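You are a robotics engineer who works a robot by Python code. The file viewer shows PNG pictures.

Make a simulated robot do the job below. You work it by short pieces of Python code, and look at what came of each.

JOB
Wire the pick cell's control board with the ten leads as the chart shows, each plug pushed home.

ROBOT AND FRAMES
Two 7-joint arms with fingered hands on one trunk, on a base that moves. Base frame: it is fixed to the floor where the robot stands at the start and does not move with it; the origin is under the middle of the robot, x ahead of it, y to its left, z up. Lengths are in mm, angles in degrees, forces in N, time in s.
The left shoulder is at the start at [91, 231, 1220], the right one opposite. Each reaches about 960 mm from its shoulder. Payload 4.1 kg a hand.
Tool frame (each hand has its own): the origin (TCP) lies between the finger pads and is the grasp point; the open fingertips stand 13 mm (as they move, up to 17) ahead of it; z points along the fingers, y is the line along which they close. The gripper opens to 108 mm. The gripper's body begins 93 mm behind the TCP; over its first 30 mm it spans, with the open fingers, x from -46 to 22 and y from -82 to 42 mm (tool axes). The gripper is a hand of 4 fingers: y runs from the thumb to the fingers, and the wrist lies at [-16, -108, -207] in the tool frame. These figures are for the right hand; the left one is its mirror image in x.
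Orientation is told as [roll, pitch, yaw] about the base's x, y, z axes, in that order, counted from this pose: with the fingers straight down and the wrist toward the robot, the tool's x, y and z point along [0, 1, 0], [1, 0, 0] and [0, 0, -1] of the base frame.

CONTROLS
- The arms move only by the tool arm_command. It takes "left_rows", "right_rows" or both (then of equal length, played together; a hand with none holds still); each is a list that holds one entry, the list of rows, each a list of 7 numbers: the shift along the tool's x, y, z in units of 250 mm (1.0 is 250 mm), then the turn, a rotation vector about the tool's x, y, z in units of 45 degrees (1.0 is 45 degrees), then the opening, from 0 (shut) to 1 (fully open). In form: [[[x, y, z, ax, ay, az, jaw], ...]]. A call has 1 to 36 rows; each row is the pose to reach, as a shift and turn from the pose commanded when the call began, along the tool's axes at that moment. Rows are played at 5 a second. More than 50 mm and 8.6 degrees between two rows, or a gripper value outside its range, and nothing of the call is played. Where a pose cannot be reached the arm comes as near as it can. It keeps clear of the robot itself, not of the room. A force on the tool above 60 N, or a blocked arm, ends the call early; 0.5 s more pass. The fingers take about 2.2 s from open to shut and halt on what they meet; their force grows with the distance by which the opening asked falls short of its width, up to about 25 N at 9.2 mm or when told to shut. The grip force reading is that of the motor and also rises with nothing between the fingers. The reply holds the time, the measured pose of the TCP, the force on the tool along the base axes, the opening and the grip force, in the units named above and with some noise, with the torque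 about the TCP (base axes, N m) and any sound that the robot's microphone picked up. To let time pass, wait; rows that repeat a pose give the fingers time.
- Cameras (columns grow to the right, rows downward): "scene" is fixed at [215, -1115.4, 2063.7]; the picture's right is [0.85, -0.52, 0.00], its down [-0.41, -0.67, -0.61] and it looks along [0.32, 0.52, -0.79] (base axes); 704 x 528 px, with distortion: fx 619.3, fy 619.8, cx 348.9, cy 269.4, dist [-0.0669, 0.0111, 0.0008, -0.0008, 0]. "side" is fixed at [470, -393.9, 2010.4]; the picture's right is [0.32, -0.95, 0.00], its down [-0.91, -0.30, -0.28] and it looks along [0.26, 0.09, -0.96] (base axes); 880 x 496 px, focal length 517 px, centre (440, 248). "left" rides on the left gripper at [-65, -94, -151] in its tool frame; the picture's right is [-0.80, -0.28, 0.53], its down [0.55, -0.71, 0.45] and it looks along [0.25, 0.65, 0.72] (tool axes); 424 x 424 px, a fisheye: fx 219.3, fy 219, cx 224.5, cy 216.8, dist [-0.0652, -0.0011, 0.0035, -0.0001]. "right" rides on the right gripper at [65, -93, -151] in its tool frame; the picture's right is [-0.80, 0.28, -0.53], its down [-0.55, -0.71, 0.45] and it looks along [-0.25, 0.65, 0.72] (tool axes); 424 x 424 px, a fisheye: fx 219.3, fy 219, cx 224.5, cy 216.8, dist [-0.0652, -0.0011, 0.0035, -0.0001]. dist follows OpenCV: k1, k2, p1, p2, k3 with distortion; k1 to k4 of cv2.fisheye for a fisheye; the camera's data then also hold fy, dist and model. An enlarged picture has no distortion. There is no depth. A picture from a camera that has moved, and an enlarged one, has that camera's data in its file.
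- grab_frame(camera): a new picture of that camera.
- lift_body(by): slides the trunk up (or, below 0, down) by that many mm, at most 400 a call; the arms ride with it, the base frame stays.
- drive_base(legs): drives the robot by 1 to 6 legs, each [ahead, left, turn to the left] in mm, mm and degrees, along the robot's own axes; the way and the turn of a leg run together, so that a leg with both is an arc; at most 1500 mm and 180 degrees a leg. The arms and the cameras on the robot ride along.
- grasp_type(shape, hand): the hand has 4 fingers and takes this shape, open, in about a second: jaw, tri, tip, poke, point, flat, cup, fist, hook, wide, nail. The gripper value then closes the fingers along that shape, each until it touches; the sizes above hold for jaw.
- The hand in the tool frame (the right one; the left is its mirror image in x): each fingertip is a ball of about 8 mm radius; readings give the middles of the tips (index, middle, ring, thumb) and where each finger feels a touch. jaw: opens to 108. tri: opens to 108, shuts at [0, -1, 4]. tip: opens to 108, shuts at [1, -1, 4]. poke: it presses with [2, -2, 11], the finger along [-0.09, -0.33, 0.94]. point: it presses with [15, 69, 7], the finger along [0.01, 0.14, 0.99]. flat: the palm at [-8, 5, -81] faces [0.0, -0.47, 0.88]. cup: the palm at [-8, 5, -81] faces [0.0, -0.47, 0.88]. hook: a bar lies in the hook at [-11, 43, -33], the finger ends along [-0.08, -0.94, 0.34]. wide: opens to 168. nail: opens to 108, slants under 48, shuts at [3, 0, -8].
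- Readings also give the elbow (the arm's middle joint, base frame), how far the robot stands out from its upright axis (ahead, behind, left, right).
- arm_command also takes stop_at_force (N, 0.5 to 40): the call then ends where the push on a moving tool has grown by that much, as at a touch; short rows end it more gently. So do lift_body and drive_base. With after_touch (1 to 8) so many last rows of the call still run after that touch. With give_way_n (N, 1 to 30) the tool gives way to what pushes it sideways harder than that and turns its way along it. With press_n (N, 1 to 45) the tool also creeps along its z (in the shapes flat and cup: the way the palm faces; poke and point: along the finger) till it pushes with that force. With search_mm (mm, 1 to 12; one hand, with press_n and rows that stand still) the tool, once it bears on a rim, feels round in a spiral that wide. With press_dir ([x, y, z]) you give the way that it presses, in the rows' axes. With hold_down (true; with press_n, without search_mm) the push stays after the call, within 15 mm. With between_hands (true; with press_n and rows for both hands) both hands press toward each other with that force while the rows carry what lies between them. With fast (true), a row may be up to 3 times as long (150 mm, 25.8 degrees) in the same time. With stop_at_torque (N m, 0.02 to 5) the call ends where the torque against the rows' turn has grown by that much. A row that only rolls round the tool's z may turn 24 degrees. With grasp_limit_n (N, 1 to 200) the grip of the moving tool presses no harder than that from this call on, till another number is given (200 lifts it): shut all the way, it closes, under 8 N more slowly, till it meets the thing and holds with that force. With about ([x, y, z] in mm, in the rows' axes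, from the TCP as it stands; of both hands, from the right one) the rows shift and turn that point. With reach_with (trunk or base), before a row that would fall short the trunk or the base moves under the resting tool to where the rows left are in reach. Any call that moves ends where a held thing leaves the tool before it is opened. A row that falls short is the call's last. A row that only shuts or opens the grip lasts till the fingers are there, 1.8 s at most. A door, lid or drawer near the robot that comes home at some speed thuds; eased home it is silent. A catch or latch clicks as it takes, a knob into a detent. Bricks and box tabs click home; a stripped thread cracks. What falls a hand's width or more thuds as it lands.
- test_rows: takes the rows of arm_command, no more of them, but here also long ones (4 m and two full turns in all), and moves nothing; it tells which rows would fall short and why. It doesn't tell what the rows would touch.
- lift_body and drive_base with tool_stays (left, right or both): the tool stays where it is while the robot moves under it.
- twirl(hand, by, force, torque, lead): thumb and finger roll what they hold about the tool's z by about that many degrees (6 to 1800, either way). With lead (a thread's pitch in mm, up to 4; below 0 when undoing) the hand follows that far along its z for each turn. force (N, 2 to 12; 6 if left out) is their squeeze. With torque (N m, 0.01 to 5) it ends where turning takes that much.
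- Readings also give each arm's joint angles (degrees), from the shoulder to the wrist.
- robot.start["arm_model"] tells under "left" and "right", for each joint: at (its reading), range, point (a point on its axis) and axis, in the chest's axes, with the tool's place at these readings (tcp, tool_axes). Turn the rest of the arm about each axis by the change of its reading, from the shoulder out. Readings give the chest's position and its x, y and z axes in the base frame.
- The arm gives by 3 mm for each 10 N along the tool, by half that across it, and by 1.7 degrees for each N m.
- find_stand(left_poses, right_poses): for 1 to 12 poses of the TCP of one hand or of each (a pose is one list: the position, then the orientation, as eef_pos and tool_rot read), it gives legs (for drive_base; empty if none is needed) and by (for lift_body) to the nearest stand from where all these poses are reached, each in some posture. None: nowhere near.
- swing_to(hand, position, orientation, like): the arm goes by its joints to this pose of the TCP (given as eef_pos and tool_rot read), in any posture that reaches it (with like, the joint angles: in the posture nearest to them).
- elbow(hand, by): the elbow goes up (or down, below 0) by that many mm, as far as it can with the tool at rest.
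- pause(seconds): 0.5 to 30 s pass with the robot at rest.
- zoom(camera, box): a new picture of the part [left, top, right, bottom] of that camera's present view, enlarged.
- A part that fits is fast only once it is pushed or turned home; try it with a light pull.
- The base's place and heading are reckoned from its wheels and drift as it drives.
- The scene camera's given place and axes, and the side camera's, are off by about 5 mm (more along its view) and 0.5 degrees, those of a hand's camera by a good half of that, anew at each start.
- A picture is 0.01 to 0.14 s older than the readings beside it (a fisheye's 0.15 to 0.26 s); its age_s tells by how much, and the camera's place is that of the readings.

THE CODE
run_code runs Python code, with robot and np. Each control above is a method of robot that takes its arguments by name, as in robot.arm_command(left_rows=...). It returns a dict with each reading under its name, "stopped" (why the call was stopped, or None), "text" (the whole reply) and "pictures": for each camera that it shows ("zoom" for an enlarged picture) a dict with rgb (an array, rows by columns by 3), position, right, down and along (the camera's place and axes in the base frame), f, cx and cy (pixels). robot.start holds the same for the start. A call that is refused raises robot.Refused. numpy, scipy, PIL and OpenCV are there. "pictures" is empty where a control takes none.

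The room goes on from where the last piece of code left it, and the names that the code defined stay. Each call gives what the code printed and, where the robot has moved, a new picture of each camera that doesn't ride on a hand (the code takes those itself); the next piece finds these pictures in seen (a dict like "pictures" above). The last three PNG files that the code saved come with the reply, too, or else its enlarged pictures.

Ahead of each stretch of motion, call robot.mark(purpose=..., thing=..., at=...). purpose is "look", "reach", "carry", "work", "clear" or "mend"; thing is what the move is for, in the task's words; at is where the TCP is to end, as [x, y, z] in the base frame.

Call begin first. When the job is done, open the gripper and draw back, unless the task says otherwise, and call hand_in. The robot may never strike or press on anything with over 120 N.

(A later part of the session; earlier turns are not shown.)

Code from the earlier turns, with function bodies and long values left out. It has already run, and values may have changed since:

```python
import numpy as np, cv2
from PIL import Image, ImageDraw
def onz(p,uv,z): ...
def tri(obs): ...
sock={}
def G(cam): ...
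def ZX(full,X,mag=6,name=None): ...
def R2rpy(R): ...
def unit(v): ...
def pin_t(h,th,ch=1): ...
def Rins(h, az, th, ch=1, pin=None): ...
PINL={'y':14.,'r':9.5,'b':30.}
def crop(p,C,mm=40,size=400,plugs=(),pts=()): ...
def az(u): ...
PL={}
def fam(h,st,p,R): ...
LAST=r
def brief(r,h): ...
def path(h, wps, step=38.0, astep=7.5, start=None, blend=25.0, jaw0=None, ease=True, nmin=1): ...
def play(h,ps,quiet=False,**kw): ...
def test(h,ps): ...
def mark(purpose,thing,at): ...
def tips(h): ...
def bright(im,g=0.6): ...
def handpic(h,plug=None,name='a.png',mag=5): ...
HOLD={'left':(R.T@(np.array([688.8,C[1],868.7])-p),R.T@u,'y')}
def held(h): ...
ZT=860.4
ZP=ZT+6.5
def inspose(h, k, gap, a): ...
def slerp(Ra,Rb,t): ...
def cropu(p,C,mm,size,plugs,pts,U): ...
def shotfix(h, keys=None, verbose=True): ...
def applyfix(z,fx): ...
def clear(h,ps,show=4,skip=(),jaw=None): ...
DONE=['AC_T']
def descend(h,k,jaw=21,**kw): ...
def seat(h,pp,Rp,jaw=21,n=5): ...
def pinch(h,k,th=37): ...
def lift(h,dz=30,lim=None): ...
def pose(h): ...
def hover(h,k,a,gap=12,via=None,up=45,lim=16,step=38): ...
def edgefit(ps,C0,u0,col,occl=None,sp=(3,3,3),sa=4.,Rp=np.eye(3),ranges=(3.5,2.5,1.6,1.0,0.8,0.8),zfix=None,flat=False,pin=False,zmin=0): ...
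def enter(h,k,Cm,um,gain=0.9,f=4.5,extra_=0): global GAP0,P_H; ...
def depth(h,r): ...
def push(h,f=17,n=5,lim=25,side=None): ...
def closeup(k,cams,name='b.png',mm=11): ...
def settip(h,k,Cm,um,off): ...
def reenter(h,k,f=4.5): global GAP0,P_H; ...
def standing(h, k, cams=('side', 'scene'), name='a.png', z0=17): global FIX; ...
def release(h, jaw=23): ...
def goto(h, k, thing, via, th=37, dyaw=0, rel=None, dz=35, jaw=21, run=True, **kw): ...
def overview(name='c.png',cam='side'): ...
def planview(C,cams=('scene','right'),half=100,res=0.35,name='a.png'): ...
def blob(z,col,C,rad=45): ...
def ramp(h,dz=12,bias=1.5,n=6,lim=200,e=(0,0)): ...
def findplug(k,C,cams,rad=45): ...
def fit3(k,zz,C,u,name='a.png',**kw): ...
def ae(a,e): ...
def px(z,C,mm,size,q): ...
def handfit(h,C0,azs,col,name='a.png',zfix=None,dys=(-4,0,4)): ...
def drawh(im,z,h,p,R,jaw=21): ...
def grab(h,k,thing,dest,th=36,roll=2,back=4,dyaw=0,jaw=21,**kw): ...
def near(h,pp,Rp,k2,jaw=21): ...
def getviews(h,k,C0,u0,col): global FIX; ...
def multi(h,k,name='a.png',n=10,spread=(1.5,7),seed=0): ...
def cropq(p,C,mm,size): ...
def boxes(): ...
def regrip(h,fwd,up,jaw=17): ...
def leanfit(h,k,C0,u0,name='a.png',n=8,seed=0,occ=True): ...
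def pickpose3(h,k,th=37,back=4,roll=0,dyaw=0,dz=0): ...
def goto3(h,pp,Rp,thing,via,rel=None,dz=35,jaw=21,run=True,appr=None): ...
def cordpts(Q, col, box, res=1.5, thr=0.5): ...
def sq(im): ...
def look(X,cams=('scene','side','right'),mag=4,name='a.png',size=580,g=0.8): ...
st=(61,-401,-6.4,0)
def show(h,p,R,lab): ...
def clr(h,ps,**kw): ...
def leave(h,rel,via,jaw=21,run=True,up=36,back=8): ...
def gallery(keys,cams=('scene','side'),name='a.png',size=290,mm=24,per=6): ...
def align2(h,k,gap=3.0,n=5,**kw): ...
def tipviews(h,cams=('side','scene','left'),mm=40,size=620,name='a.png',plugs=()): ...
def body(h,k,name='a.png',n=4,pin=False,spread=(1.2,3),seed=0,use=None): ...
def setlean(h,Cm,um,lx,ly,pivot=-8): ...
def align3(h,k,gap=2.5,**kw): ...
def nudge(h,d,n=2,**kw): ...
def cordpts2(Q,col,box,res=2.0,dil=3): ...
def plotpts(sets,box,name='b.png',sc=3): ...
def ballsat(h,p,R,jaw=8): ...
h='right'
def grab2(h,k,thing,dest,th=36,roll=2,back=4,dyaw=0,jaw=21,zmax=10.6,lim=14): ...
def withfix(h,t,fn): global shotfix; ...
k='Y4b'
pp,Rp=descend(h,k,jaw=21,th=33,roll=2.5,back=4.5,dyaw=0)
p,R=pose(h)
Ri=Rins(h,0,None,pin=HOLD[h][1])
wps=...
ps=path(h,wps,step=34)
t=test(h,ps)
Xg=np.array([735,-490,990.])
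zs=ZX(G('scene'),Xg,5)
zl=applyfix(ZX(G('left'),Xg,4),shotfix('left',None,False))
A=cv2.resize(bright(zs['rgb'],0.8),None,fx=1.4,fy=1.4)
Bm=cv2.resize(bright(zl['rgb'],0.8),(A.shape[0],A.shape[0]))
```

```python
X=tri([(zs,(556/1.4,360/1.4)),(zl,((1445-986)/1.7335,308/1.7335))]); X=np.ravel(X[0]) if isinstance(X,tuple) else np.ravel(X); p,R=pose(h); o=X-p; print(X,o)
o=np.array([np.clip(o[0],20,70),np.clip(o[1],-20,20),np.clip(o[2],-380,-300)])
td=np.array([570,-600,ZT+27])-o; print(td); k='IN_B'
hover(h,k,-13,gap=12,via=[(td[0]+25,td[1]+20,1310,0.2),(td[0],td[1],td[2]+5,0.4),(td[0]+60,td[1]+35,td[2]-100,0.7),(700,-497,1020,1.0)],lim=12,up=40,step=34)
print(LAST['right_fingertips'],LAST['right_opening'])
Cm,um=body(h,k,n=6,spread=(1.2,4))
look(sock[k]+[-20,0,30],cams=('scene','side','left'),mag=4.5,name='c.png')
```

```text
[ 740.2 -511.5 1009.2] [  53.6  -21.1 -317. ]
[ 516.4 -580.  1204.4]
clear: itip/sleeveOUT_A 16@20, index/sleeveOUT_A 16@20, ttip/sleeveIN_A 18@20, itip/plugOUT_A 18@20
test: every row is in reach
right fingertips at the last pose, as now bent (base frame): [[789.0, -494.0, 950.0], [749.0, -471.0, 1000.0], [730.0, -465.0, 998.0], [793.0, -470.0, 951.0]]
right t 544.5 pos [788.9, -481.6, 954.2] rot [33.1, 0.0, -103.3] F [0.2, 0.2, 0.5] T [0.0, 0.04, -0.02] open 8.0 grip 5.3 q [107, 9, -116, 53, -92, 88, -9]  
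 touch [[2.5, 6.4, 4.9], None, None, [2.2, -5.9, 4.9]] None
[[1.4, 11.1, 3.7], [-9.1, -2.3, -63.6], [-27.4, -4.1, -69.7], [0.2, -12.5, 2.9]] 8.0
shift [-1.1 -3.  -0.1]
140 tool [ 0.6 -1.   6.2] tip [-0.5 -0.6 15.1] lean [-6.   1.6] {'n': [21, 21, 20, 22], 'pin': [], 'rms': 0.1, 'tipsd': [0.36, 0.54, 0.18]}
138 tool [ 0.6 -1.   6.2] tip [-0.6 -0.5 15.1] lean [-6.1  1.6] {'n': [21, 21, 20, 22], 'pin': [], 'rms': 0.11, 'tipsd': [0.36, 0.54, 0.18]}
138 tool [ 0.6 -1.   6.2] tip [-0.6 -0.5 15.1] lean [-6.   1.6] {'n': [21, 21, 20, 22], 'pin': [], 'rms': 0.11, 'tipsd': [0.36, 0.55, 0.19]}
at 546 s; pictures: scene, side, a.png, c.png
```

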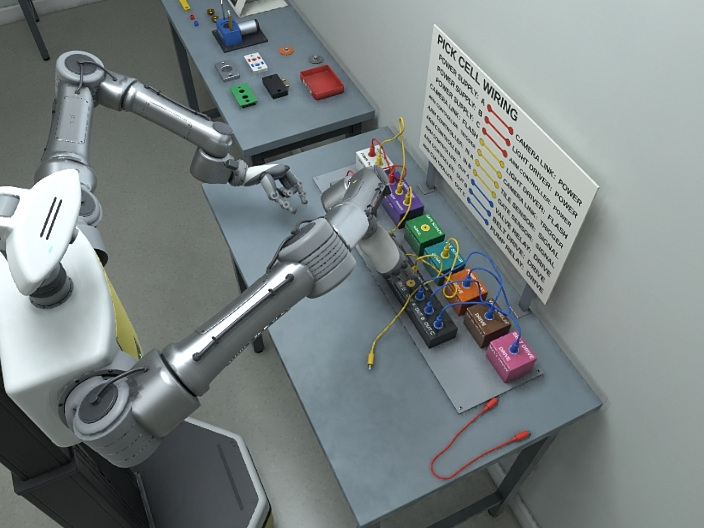

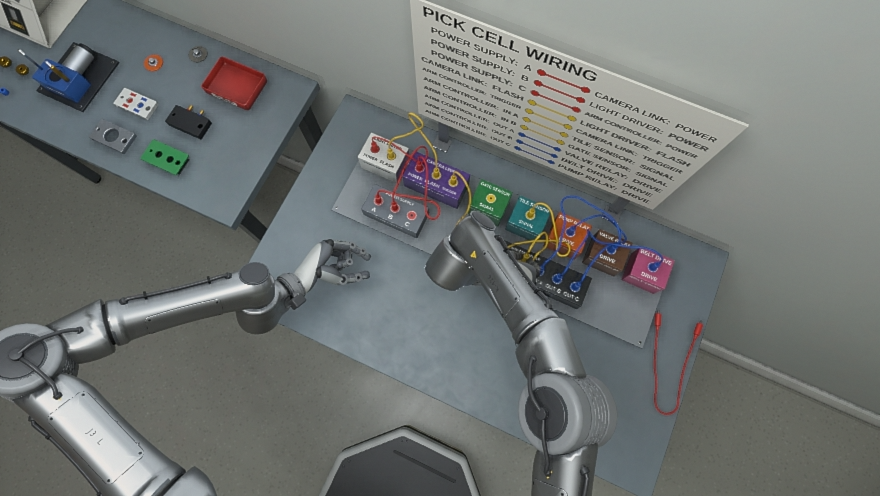

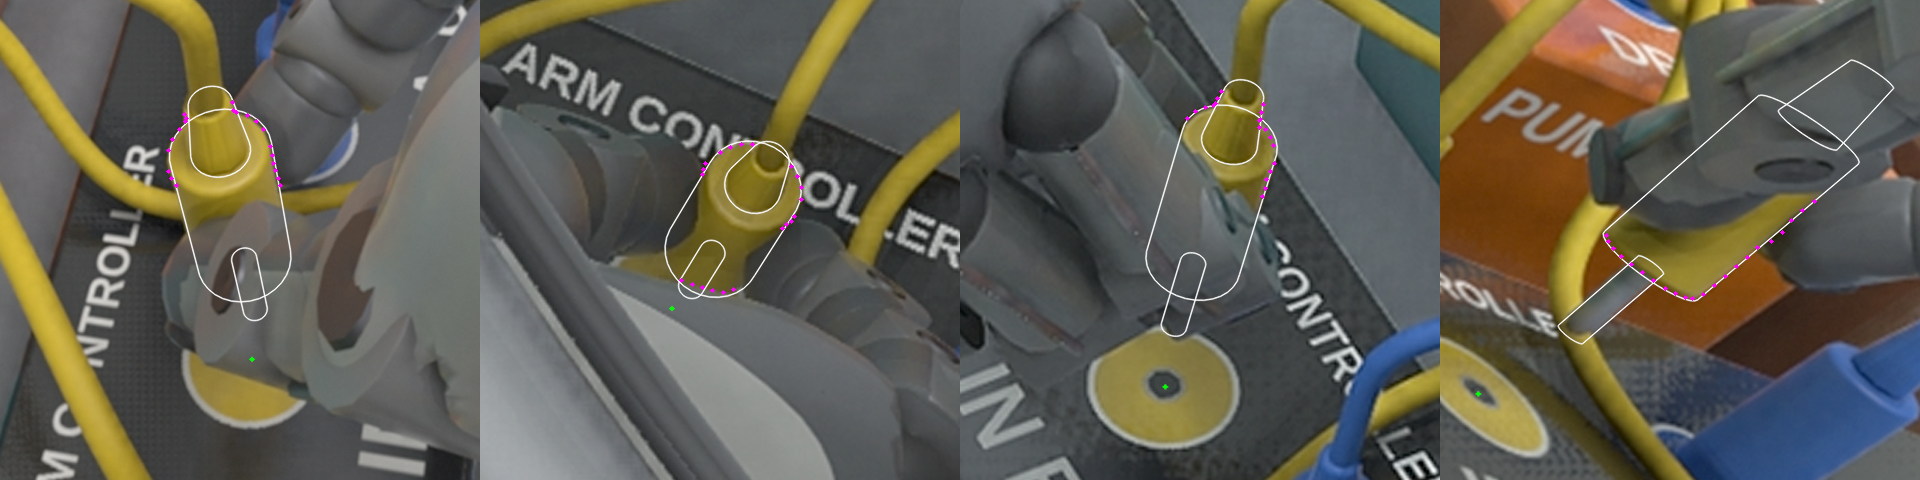

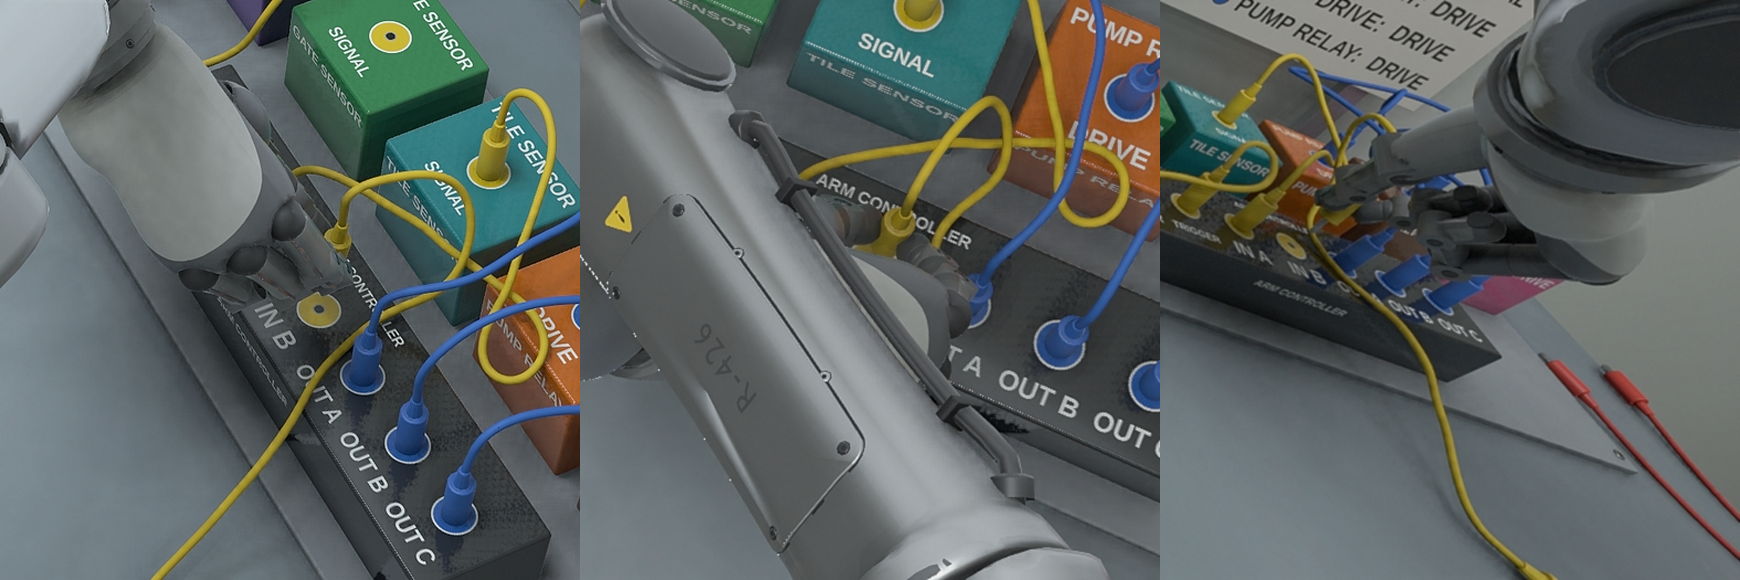

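```python
mark('carry','yellow lead IN B-GATE, first plug',sock[k]+[0,0,33])
Cm,um=align3(h,k,gap=2.5)
closeup(k,('scene','left','side'))
```

```text
right t 547.2 pos [785.1, -481.4, 939.7] rot [39.2, 0.0, -103.4] F [-0.4, 0.5, 0.1] T [-0.03, 0.02, -0.02] open 8.1 grip 6.2 q [107, 7, -118, 57, -95, 86, -1]  
[[2.2, 6.5, 4.9], None, None, [2.8, -6.4, 5.3]] [[1.4, 11.1, 3.7], [0.2, -12.5, 2.9]]
shift [ 0.2 -2.1  1.2]
125 tool [ 0.8 -2.1  5.5] tip [-0.2  1.5  2.6] lean [-1.3  3.7] {'n': [26, 22, 25, 16], 'pin': [], 'rms': 0.21, 'tipsd': [0.35, 0.48, 0.21]}
124 tool [ 0.8 -2.1  5.5] tip [-0.2  1.5  2.6] lean [-1.3  3.8] {'n': [26, 22, 25, 16], 'pin': [], 'rms': 0.22, 'tipsd': [0.34, 0.48, 0.2]}
124 tool [ 0.8 -2.1  5.5] tip [-0.2  1.6  2.6] lean [-1.3  3.8] {'n': [26, 22, 25, 16], 'pin': [], 'rms': 0.22, 'tipsd': [0.34, 0.48, 0.2]}
at 547 s; pictures: scene, side, a.png, b.png
```

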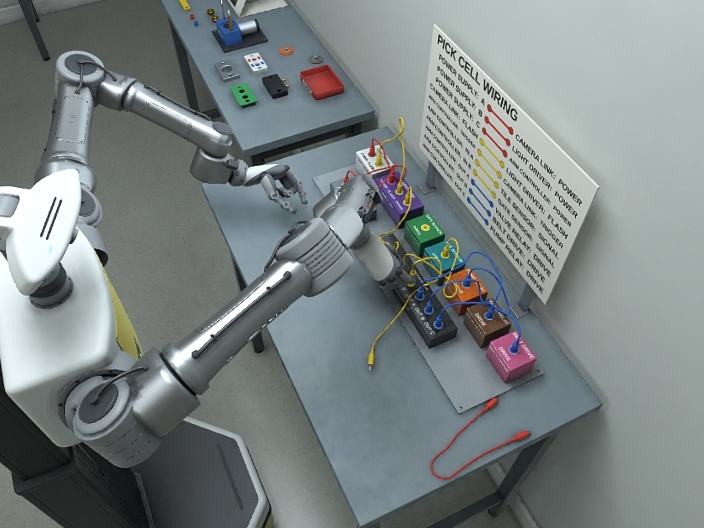

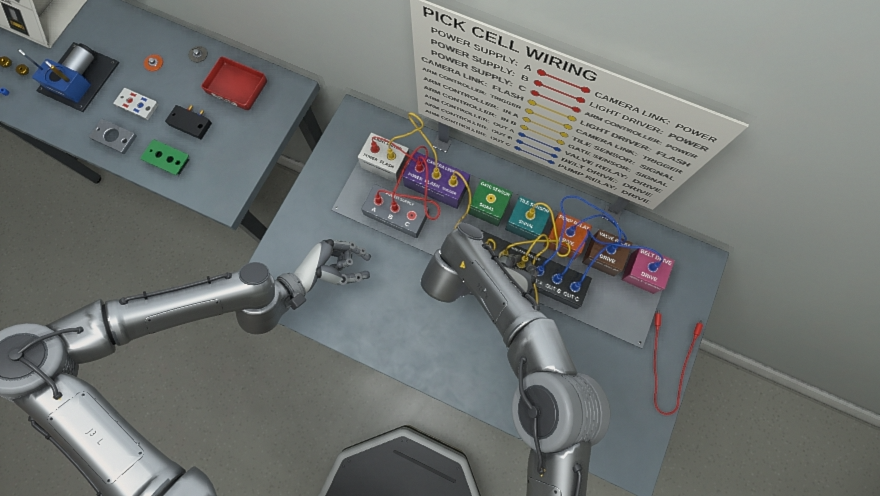

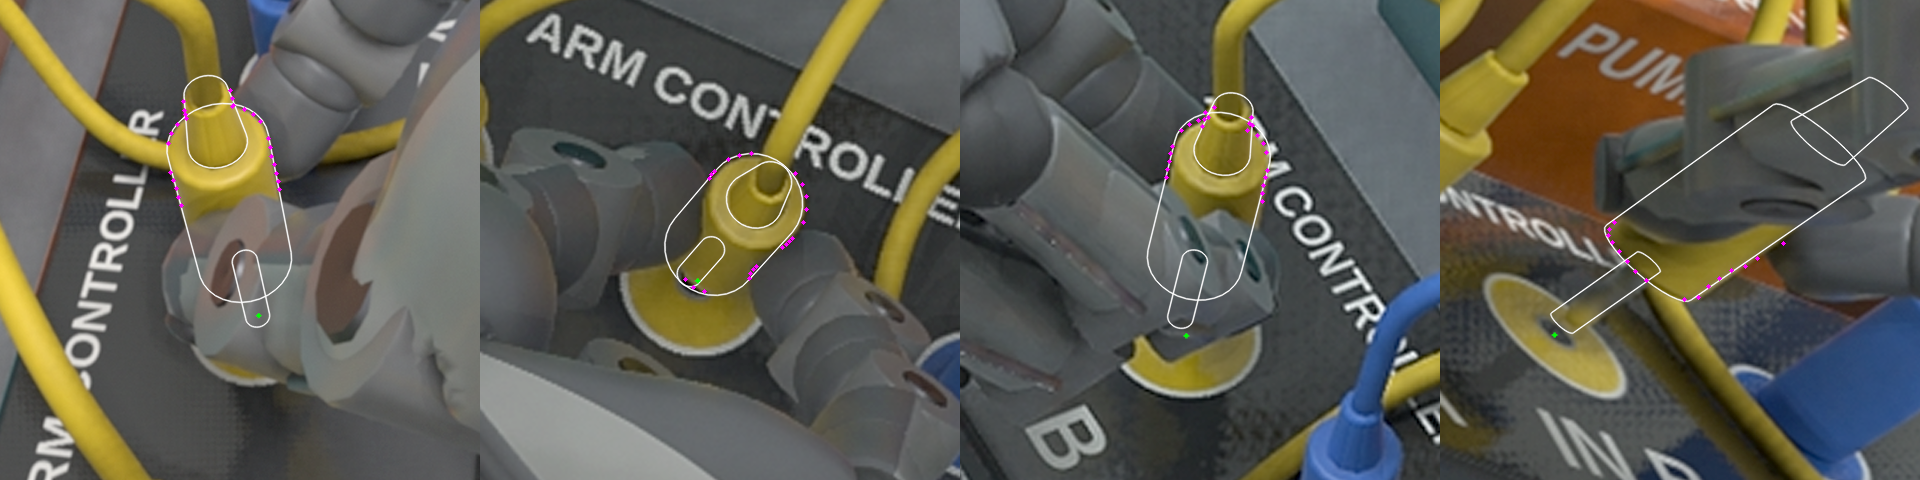

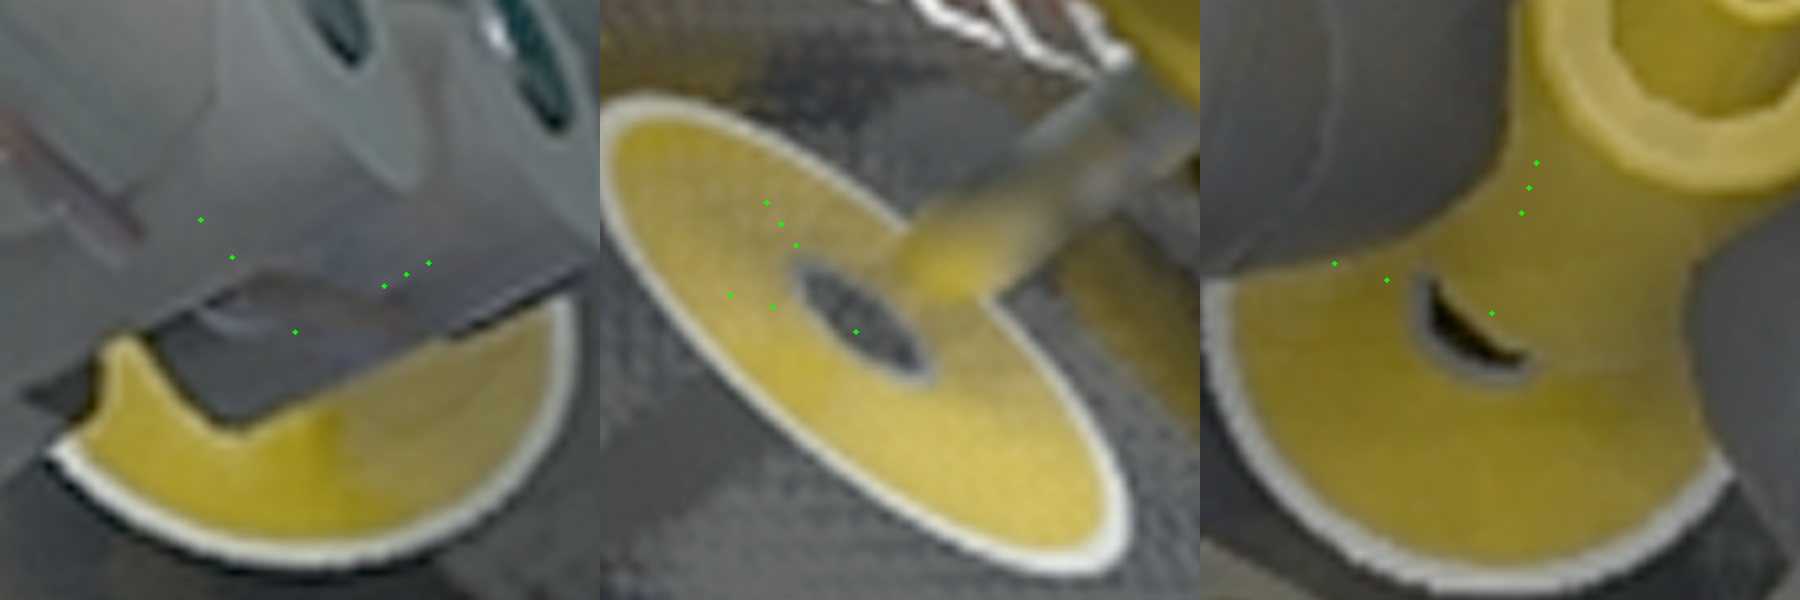

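```python
def hyp(h,k,tip,lean,cams=('side','right','scene'),mm=15,size=620,name='a.png',zc=17):
    col=HOLD[h][2]; u=unit(np.array([np.radians(lean[0]),np.radians(lean[1]),-1.])); C=sock[k]+np.array(tip,float)-u*(13+PINL[col]); ims=[]
    for c in cams:
        f=G(c); X=sock[k]+[0,0,zc+PINL[col]]; z=ZX(f,X,6 if c in('side','scene') else 7)
        if c in('left','right'): z=applyfix(z,shotfix(c,None,False))
        a_=np.linspace(0,2*np.pi,25)[:-1]; e1=unit(np.cross(u,[0,1.,0])); e2=np.cross(u,e1)
        pts=[C+u*s+r_*(np.cos(t_)*e1+np.sin(t_)*e2) for s,r_ in((-13,6.5),(13,6.5),(-23,2.6)) for t_ in a_]+[sock[k]]
        ims.append(bright(crop(z,X,mm,size,[],pts),0.75))
    Image.fromarray(np.hstack(ims)).save(name); return C,u
Cm,um=hyp(h,k,(0.4,-0.7,2.3),(-0.5,1.0))
```

```text
at 547 s; pictures: a.png
```

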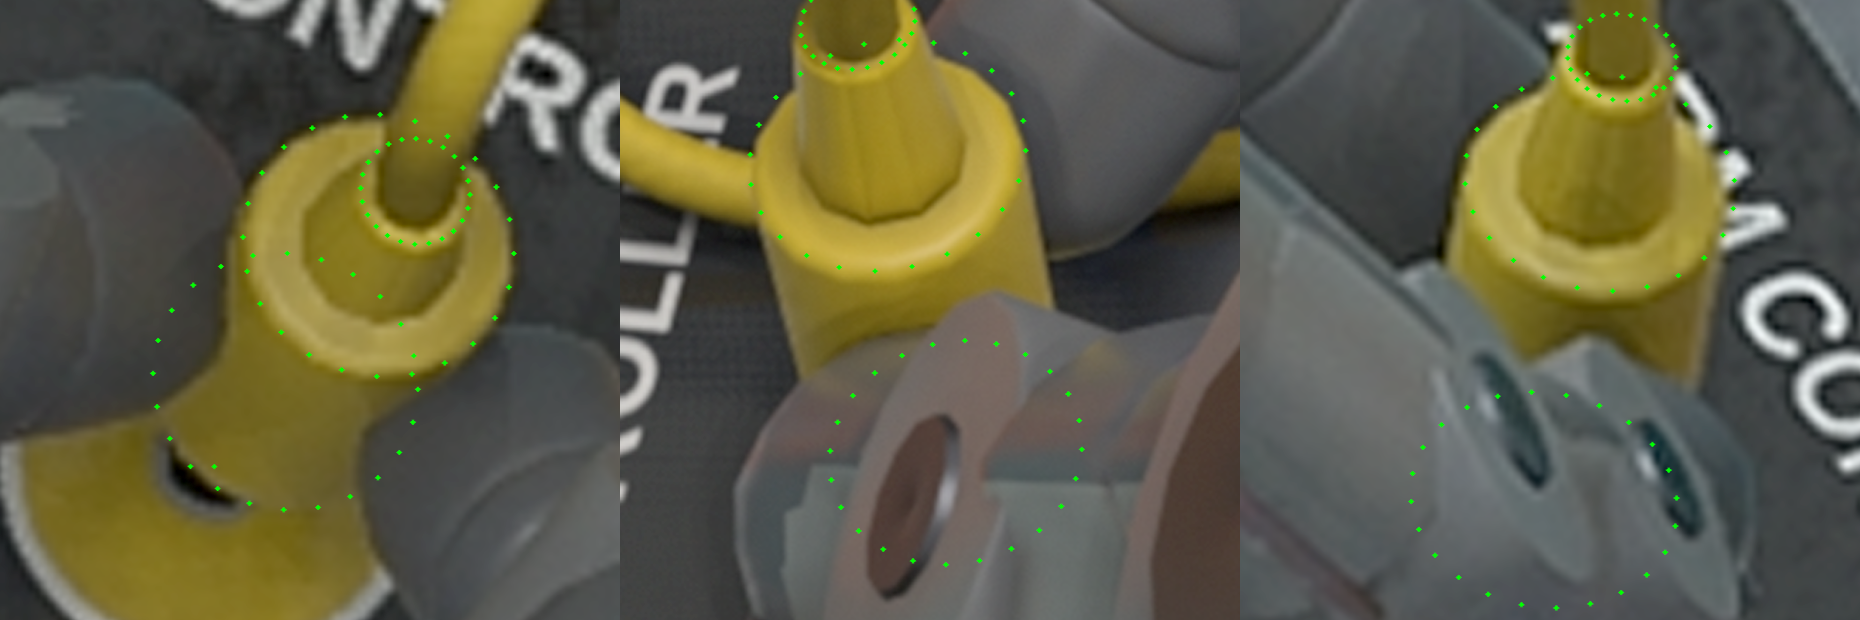

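```python
Rc,t,p=FIX; R=Rc@pose(h)[1]; HOLD[h]=(R.T@(Cm-p-t),R.T@um,'y')
mark('work','yellow lead IN B-GATE, plug into ARM CONTROLLER IN B',pose(h)[0]+[0,0,-17])
r=enter(h,k,Cm,um,gain=0.8); dp=depth(h,r)
C,d=standing(h,k,cams=('side','scene'),z0=13+14-dp)
closeup(k,('left','side'),mm=14)
```

```text
right t 549.7 pos [785.3, -480.0, 930.8] rot [39.2, 0.1, -103.4] F [0.0, 1.1, -4.0] T [0.04, 0.03, -0.02] open 7.1 grip 11.5 q [106, 7, -119, 56, -95, 86, 0] STOP stopped in row 10 (right hand): the force on the tool changed by as much as was asked; the commanded pose now lies on the row's line, as far along as the tool got
 depth by arm 6.4 shift [0.2 1.2] touch [[3.1, 5.5, 4.1], None, None, [1.3, -6.7, 5.4]] heard None mean None
 depth by arm 6.4 shift [0.2 1.2] touch [[3.1, 5.5, 4.1], None, None, [1.3, -6.7, 5.4]] heard None mean None
gap under shoulder 7.2 off [ 0.9 -1. ] | plug from pinch: forward 2.0 side -0.2 up -1.6 [25, 26, 28]
at 550 s; pictures: scene, side, a.png, b.png
```

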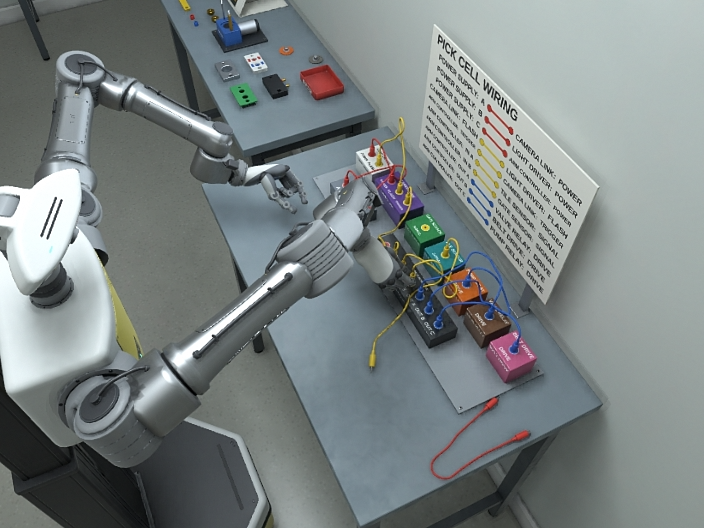

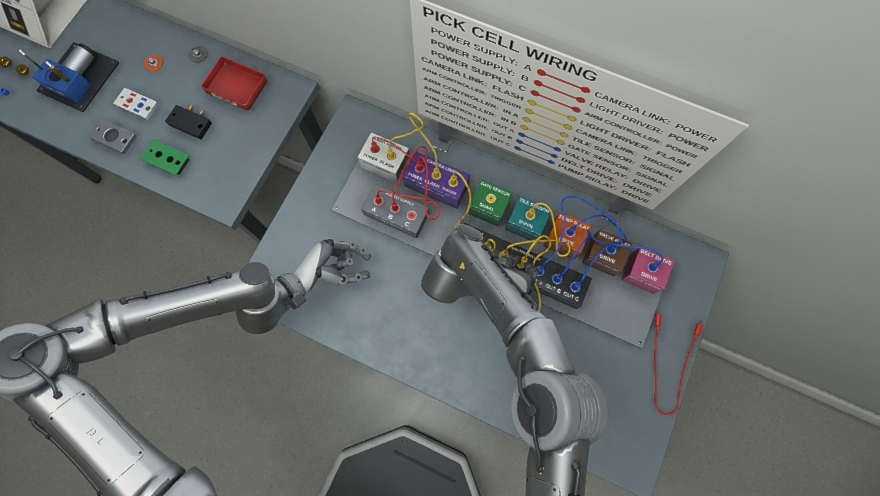

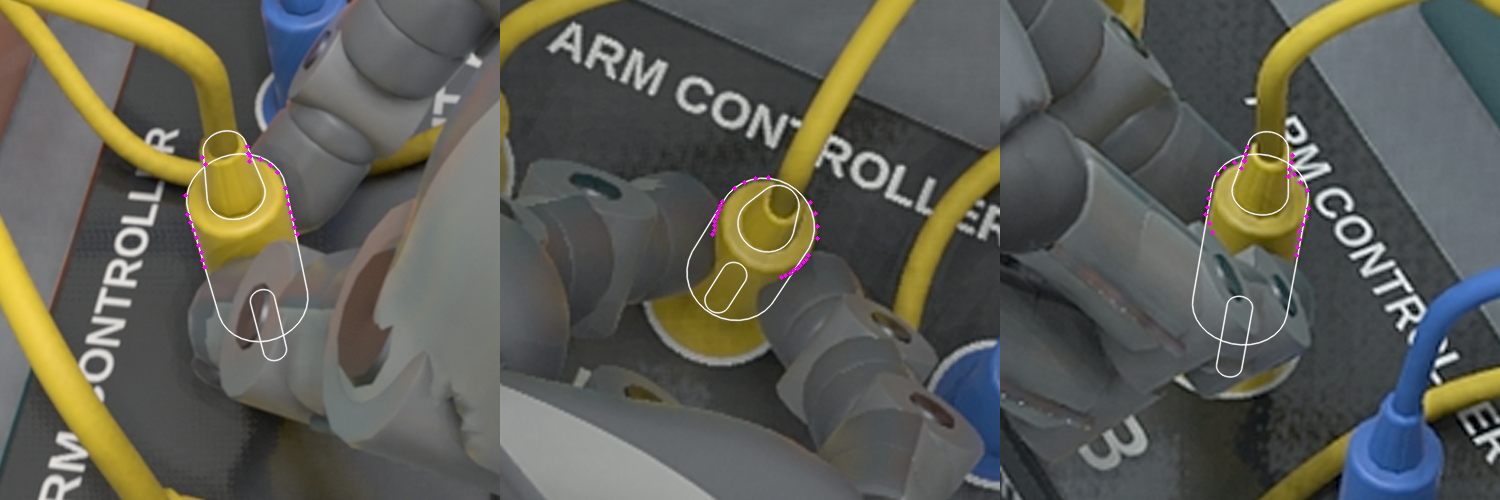

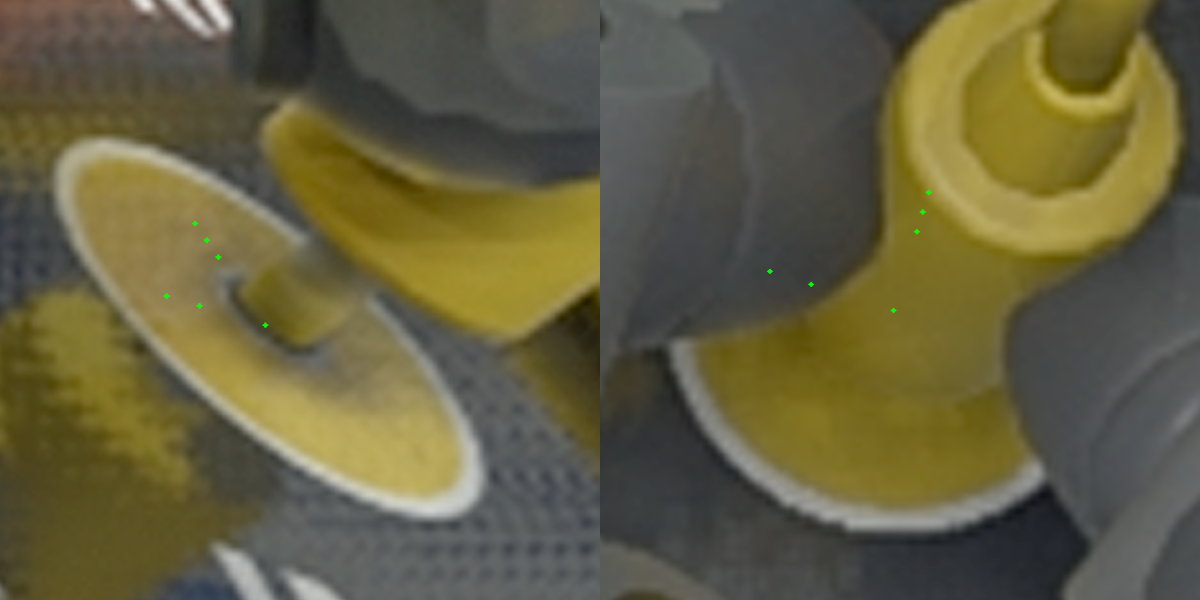

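```python
r=ramp(h,11,1.0,6); print(np.array(r['right_fingertips'])[[0,3]].tolist())
C,d=standing(h,k,cams=('side','scene'),z0=13+4)
```

```text
right t 551.5 pos [786.0, -480.8, 927.4] rot [39.5, 0.2, -103.3] F [-2.8, 3.8, 13.1] T [0.05, -0.12, 0.03] open 6.9 grip 25.5 q [105, 6, -119, 55, -96, 86, 0]  
 depth by arm 10.2 shift [0.4 0.9] touch [[2.9, 5.0, 4.4], None, None, [3.1, -5.4, 5.0]] heard None mean None
[[2.3, 8.6, 2.9], [0.9, -10.7, 3.0]]
gap under shoulder 5.8 off [ 1.4 -0.4] | plug from pinch: forward 2.9 side -0.6 up -0.1 [25, 27, 32]
at 551 s; pictures: scene, side, a.png
```

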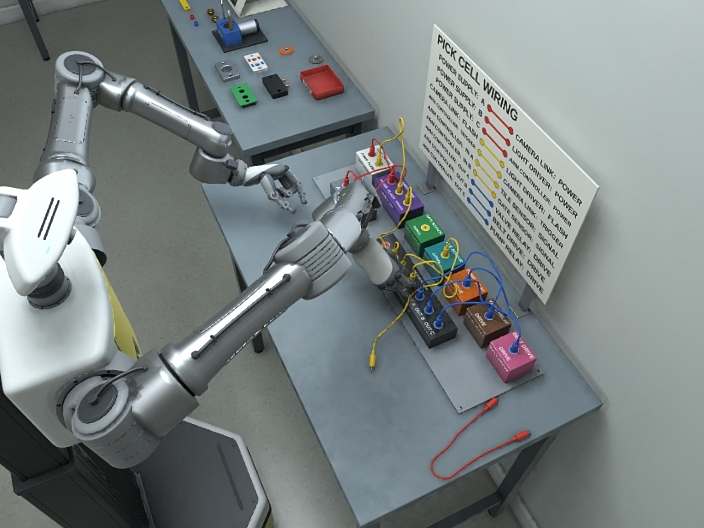

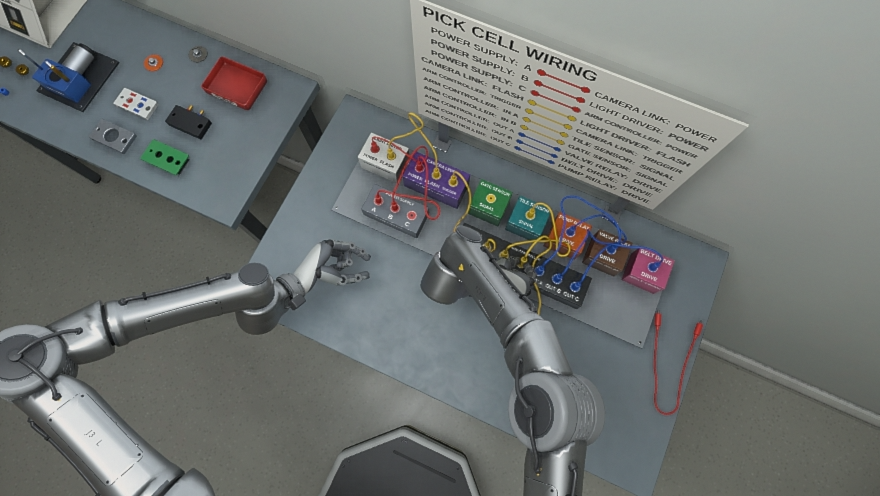

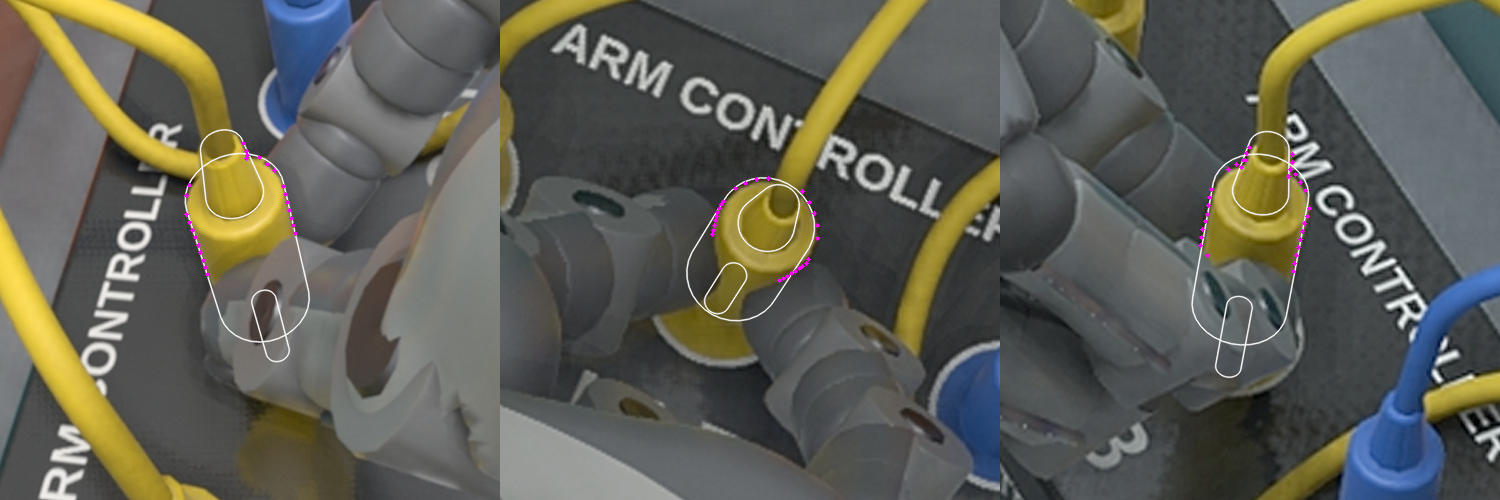

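```python
r=ramp(h,12,1.6,6,e=(0,0.6)); print(np.array(r['right_fingertips'])[[0,3]].tolist())
C,d=standing(h,k,cams=('side','scene'),z0=13+1)
closeup(k,('left','side'),mm=14)
```

```text
right t 553.3 pos [784.0, -477.8, 919.1] rot [39.8, -0.1, -103.4] F [-9.9, 4.2, 22.2] T [-0.05, -0.1, 0.01] open 7.4 grip 24.8 q [104, 6, -119, 54, -96, 86, 0]  
 depth by arm 17.5 shift [-0.7  2.9] touch [[2.9, 5.2, 5.3], None, None, [3.1, -6.1, 4.2]] heard snap mean None
[[2.2, 8.2, 1.8], [1.3, -9.9, 1.9]]
gap under shoulder 0.7 off [ 0.9 -0.1] | plug from pinch: forward 3.8 side -0.8 up 0.5 [23, 30, 33]
at 553 s; pictures: scene, side, a.png, b.png
```

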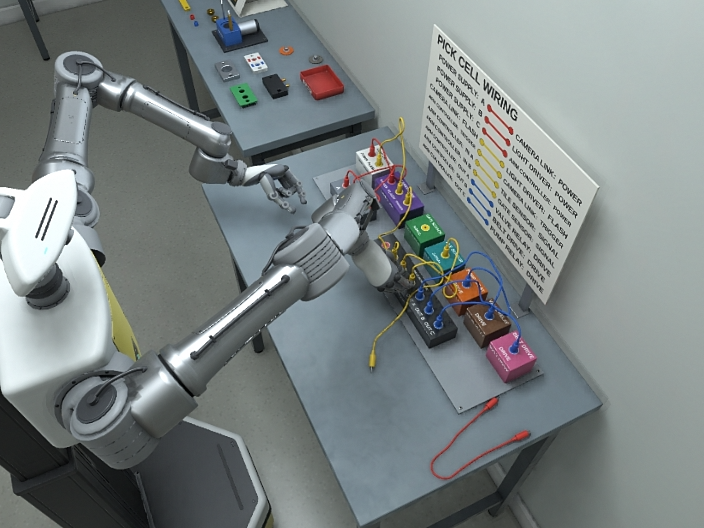

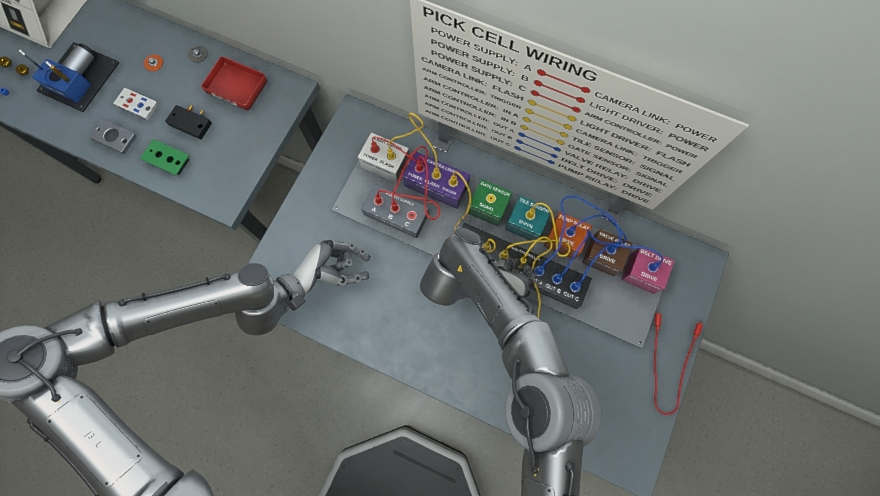

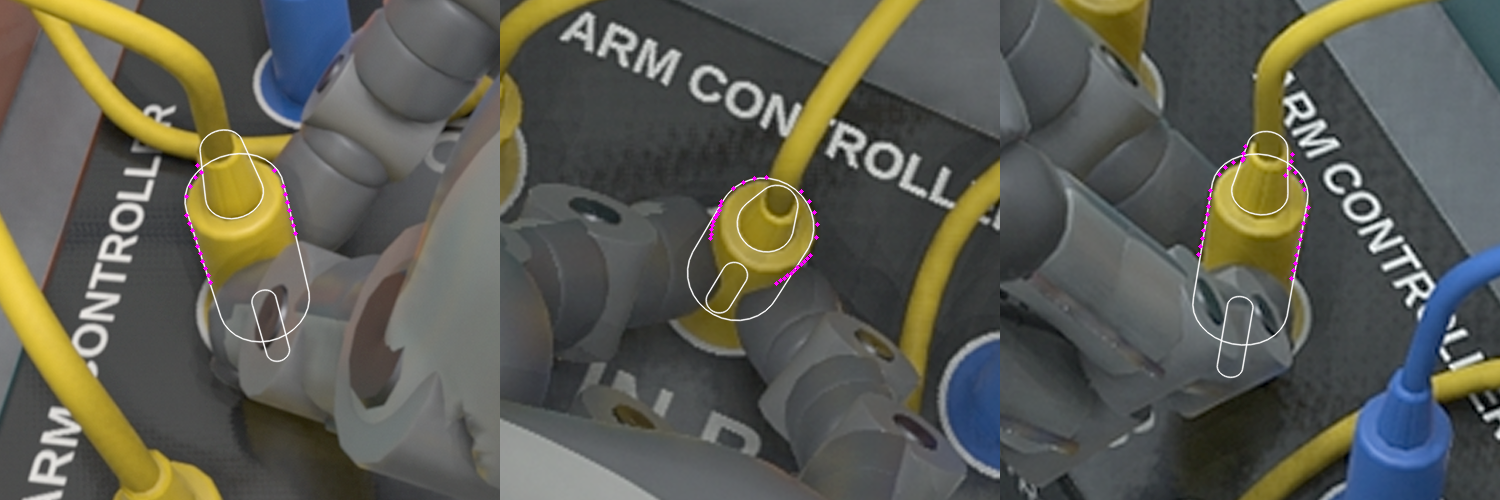

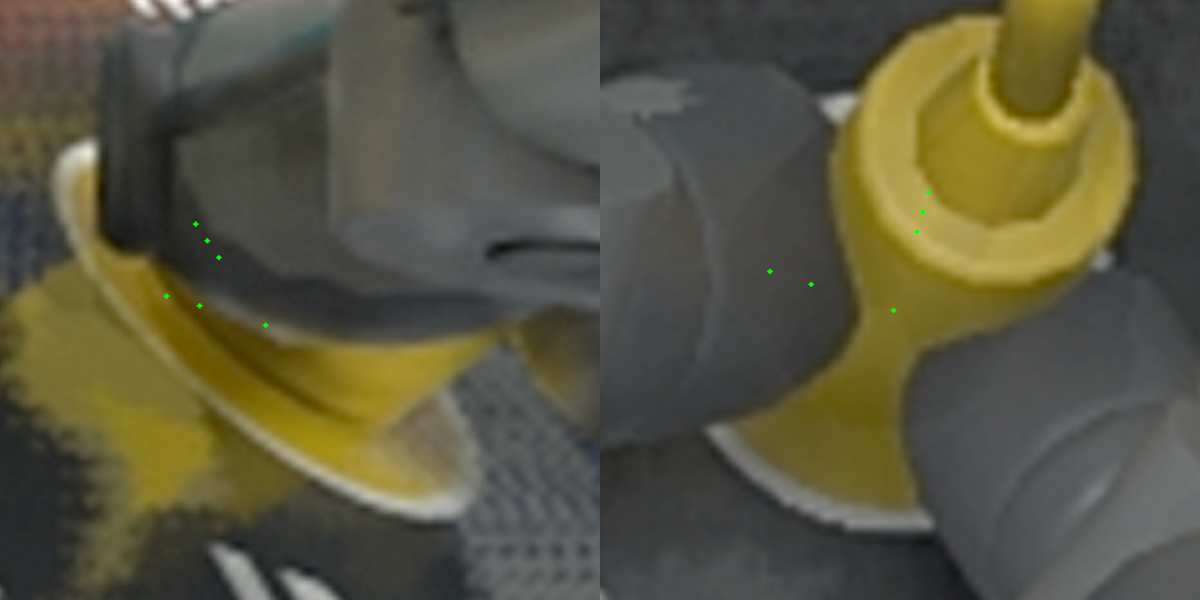

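```python
DONE.append('IN_B'); k='Y4a'
X0=np.ravel(onz(seen['scene'],(372,358),ZP)); print(X0)
zz=[ZX(G('scene'),X0,6)]; X=blob(zz[0],'y',X0,30); print(X)
planview(X0,cams=('scene','left'),half=60,res=0.16,name='b.png')
for th in(36,42):
  HOLD[h]=(np.array([-0.8,-1.5,7.5]),pin_t(h,th),'y')
  for a_ in(30,45,60):
    pp,Rp=inspose(h,'GATE',-14,a_); print(th,a_,clr(h,(pp,Rp,20),show=4),round(fam(h,st,pp,Rp)[0]))
```

```text
[ 613.2 -565.   866.9]
[389.4 303.5]
36 30 clear: ttip/mGATE 8@0, itip/mGATE 8@0, index/mGATE 20@0, thumb/mGATE 23@0 27
36 45 clear: ttip/mGATE 8@0, itip/mGATE 8@0, ring/sleeveTILE 20@0, index/mGATE 20@0 34
36 60 clear: ttip/mGATE 8@0, itip/mGATE 8@0, ring/sleeveTILE 16@0, index/mGATE 20@0 39
42 30 clear: ttip/mGATE 7@0, itip/mGATE 8@0, index/mGATE 19@0, ring/mTILE 21@0 29
42 45 clear: ttip/mGATE 7@0, itip/mGATE 8@0, ring/sleeveTILE 17@0, ring/plugTILE 17@0 36
42 60 clear: ring/sleeveTILE 7@0, ttip/mGATE 7@0, itip/mGATE 8@0, ring/plugTILE 14@0 42
at 553 s; pictures: b.png
```

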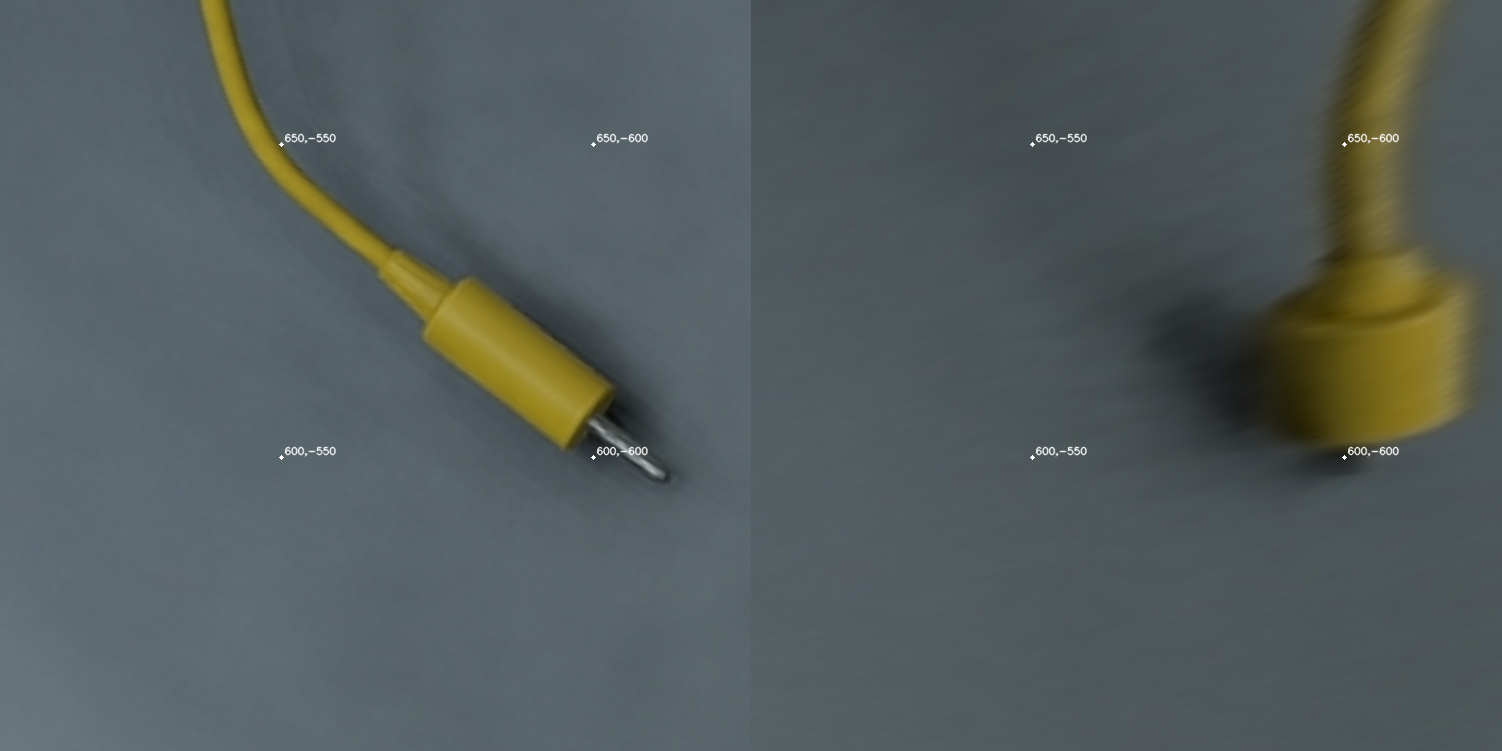

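```python
fl=shotfix('left',None,False); X=np.array([613,-591,871.])
zz=[ZX(G('scene'),X,6),applyfix(ZX(G('left'),X,7),fl)]
best_=[]
for a_,e_ in((232,-18),(228,-12),(236,-24),(225,-20)):
    o=edgefit(zz,X,ae(a_,e_),'y',None,sp=(4,4,4),sa=10,ranges=(5,3.5,2.5,1.6,1.0,0.8)); u=o[1]; print(o[0],round(az(u)),round(np.degrees(np.arcsin(u[2]))),'tip z',(o[0]+27*u)[2]-ZT,o[2]); best_.append(o)
o=max(best_,key=lambda o:sum(o[2]['n'])/(0.5+o[2]['rms'])); C,u,info,U=o; PL[k]=(C,u)
Image.fromarray(np.hstack([bright(cropu(z,C,34,600,[(C,u,'y')],[],a),0.75) for z,a in zip(zz,U)])).save('a.png')
```

```text
[ 613.1 -590.5  873.3] -128 -20 tip z 3.6200215029156197 {'n': [57, 8], 'pin': [], 'rms': 0.2, 'tipsd': [0.29, 0.25, 0.45]}
[ 613.1 -590.5  873.3] -128 -20 tip z 3.6899012568356966 {'n': [57, 8], 'pin': [], 'rms': 0.19, 'tipsd': [0.28, 0.25, 0.47]}
[ 613.1 -590.5  873.3] -128 -20 tip z 3.5593636317562414 {'n': [57, 8], 'pin': [], 'rms': 0.2, 'tipsd': [0.3, 0.25, 0.44]}
[ 613.1 -590.5  873.3] -128 -20 tip z 3.596379977342167 {'n': [57, 8], 'pin': [], 'rms': 0.2, 'tipsd': [0.29, 0.26, 0.44]}
at 553 s; pictures: a.png
```

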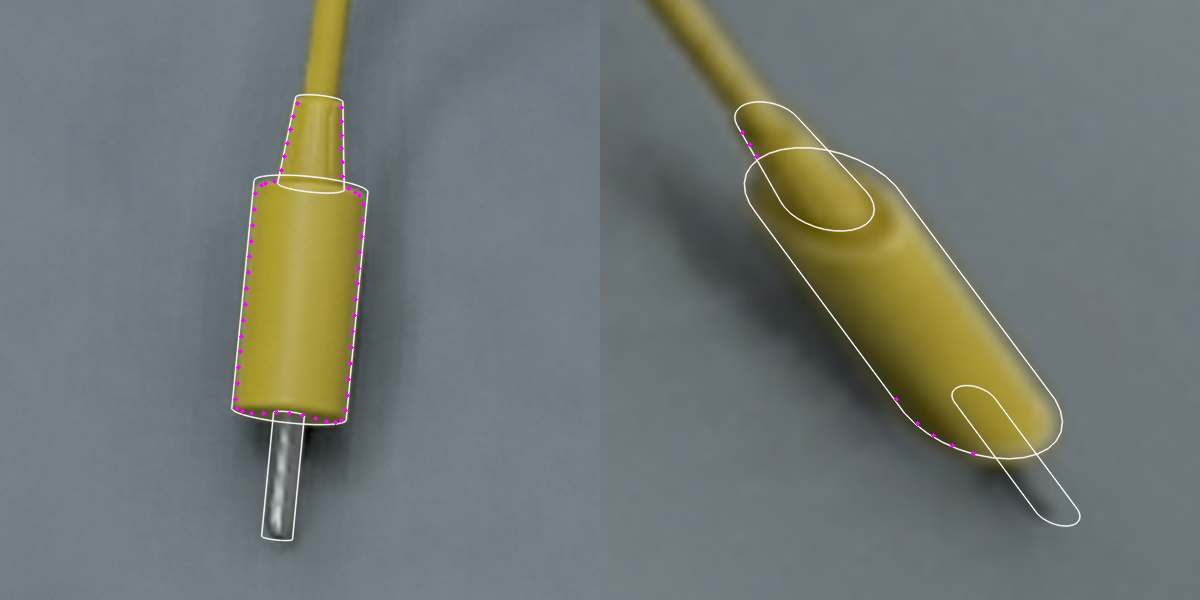

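```python
PL[k]=(np.array([613.6,-589.8,871.7]),ae(-128,-20))
pp,Rp=pickpose3(h,k,th=36,back=4,roll=0); print(pp,R2rpy(Rp))
r=goto3(h,pp,Rp,'yellow lead IN B-GATE, second plug',[(720,-510,1000,0.3),(635,-570,970,0.85)],rel='yellow plug in IN B',dz=30,jaw=21)
handpic(h,(PL[k][0],PL[k][1],'y'),mag=3.5)
tipviews(h,cams=('side','scene'),name='b.png',plugs=[(PL[k][0],PL[k][1],'y')],mm=50)
```

```text
[ 618.  -585.7  876.7] [-34.   0. -38.]
pick clear: index/table 15@0, thumb/table 22@0
way clear: 
test: every row is in reach
right fingertips at the last pose, as now bent (base frame): [[628.0, -593.0, 862.0], [638.0, -565.0, 923.0], [630.0, -572.0, 940.0], [614.0, -582.0, 864.0]]
right t 558.9 pos [617.7, -586.0, 907.6] rot [-34.0, 0.2, -37.9] F [-0.4, 0.4, 0.1] T [-0.01, 0.02, 0.02] open 21.5 grip 0.0 q [109, 23, -121, 86, -92, 87, -81]
at 559 s; pictures: scene, side, a.png, b.png
```

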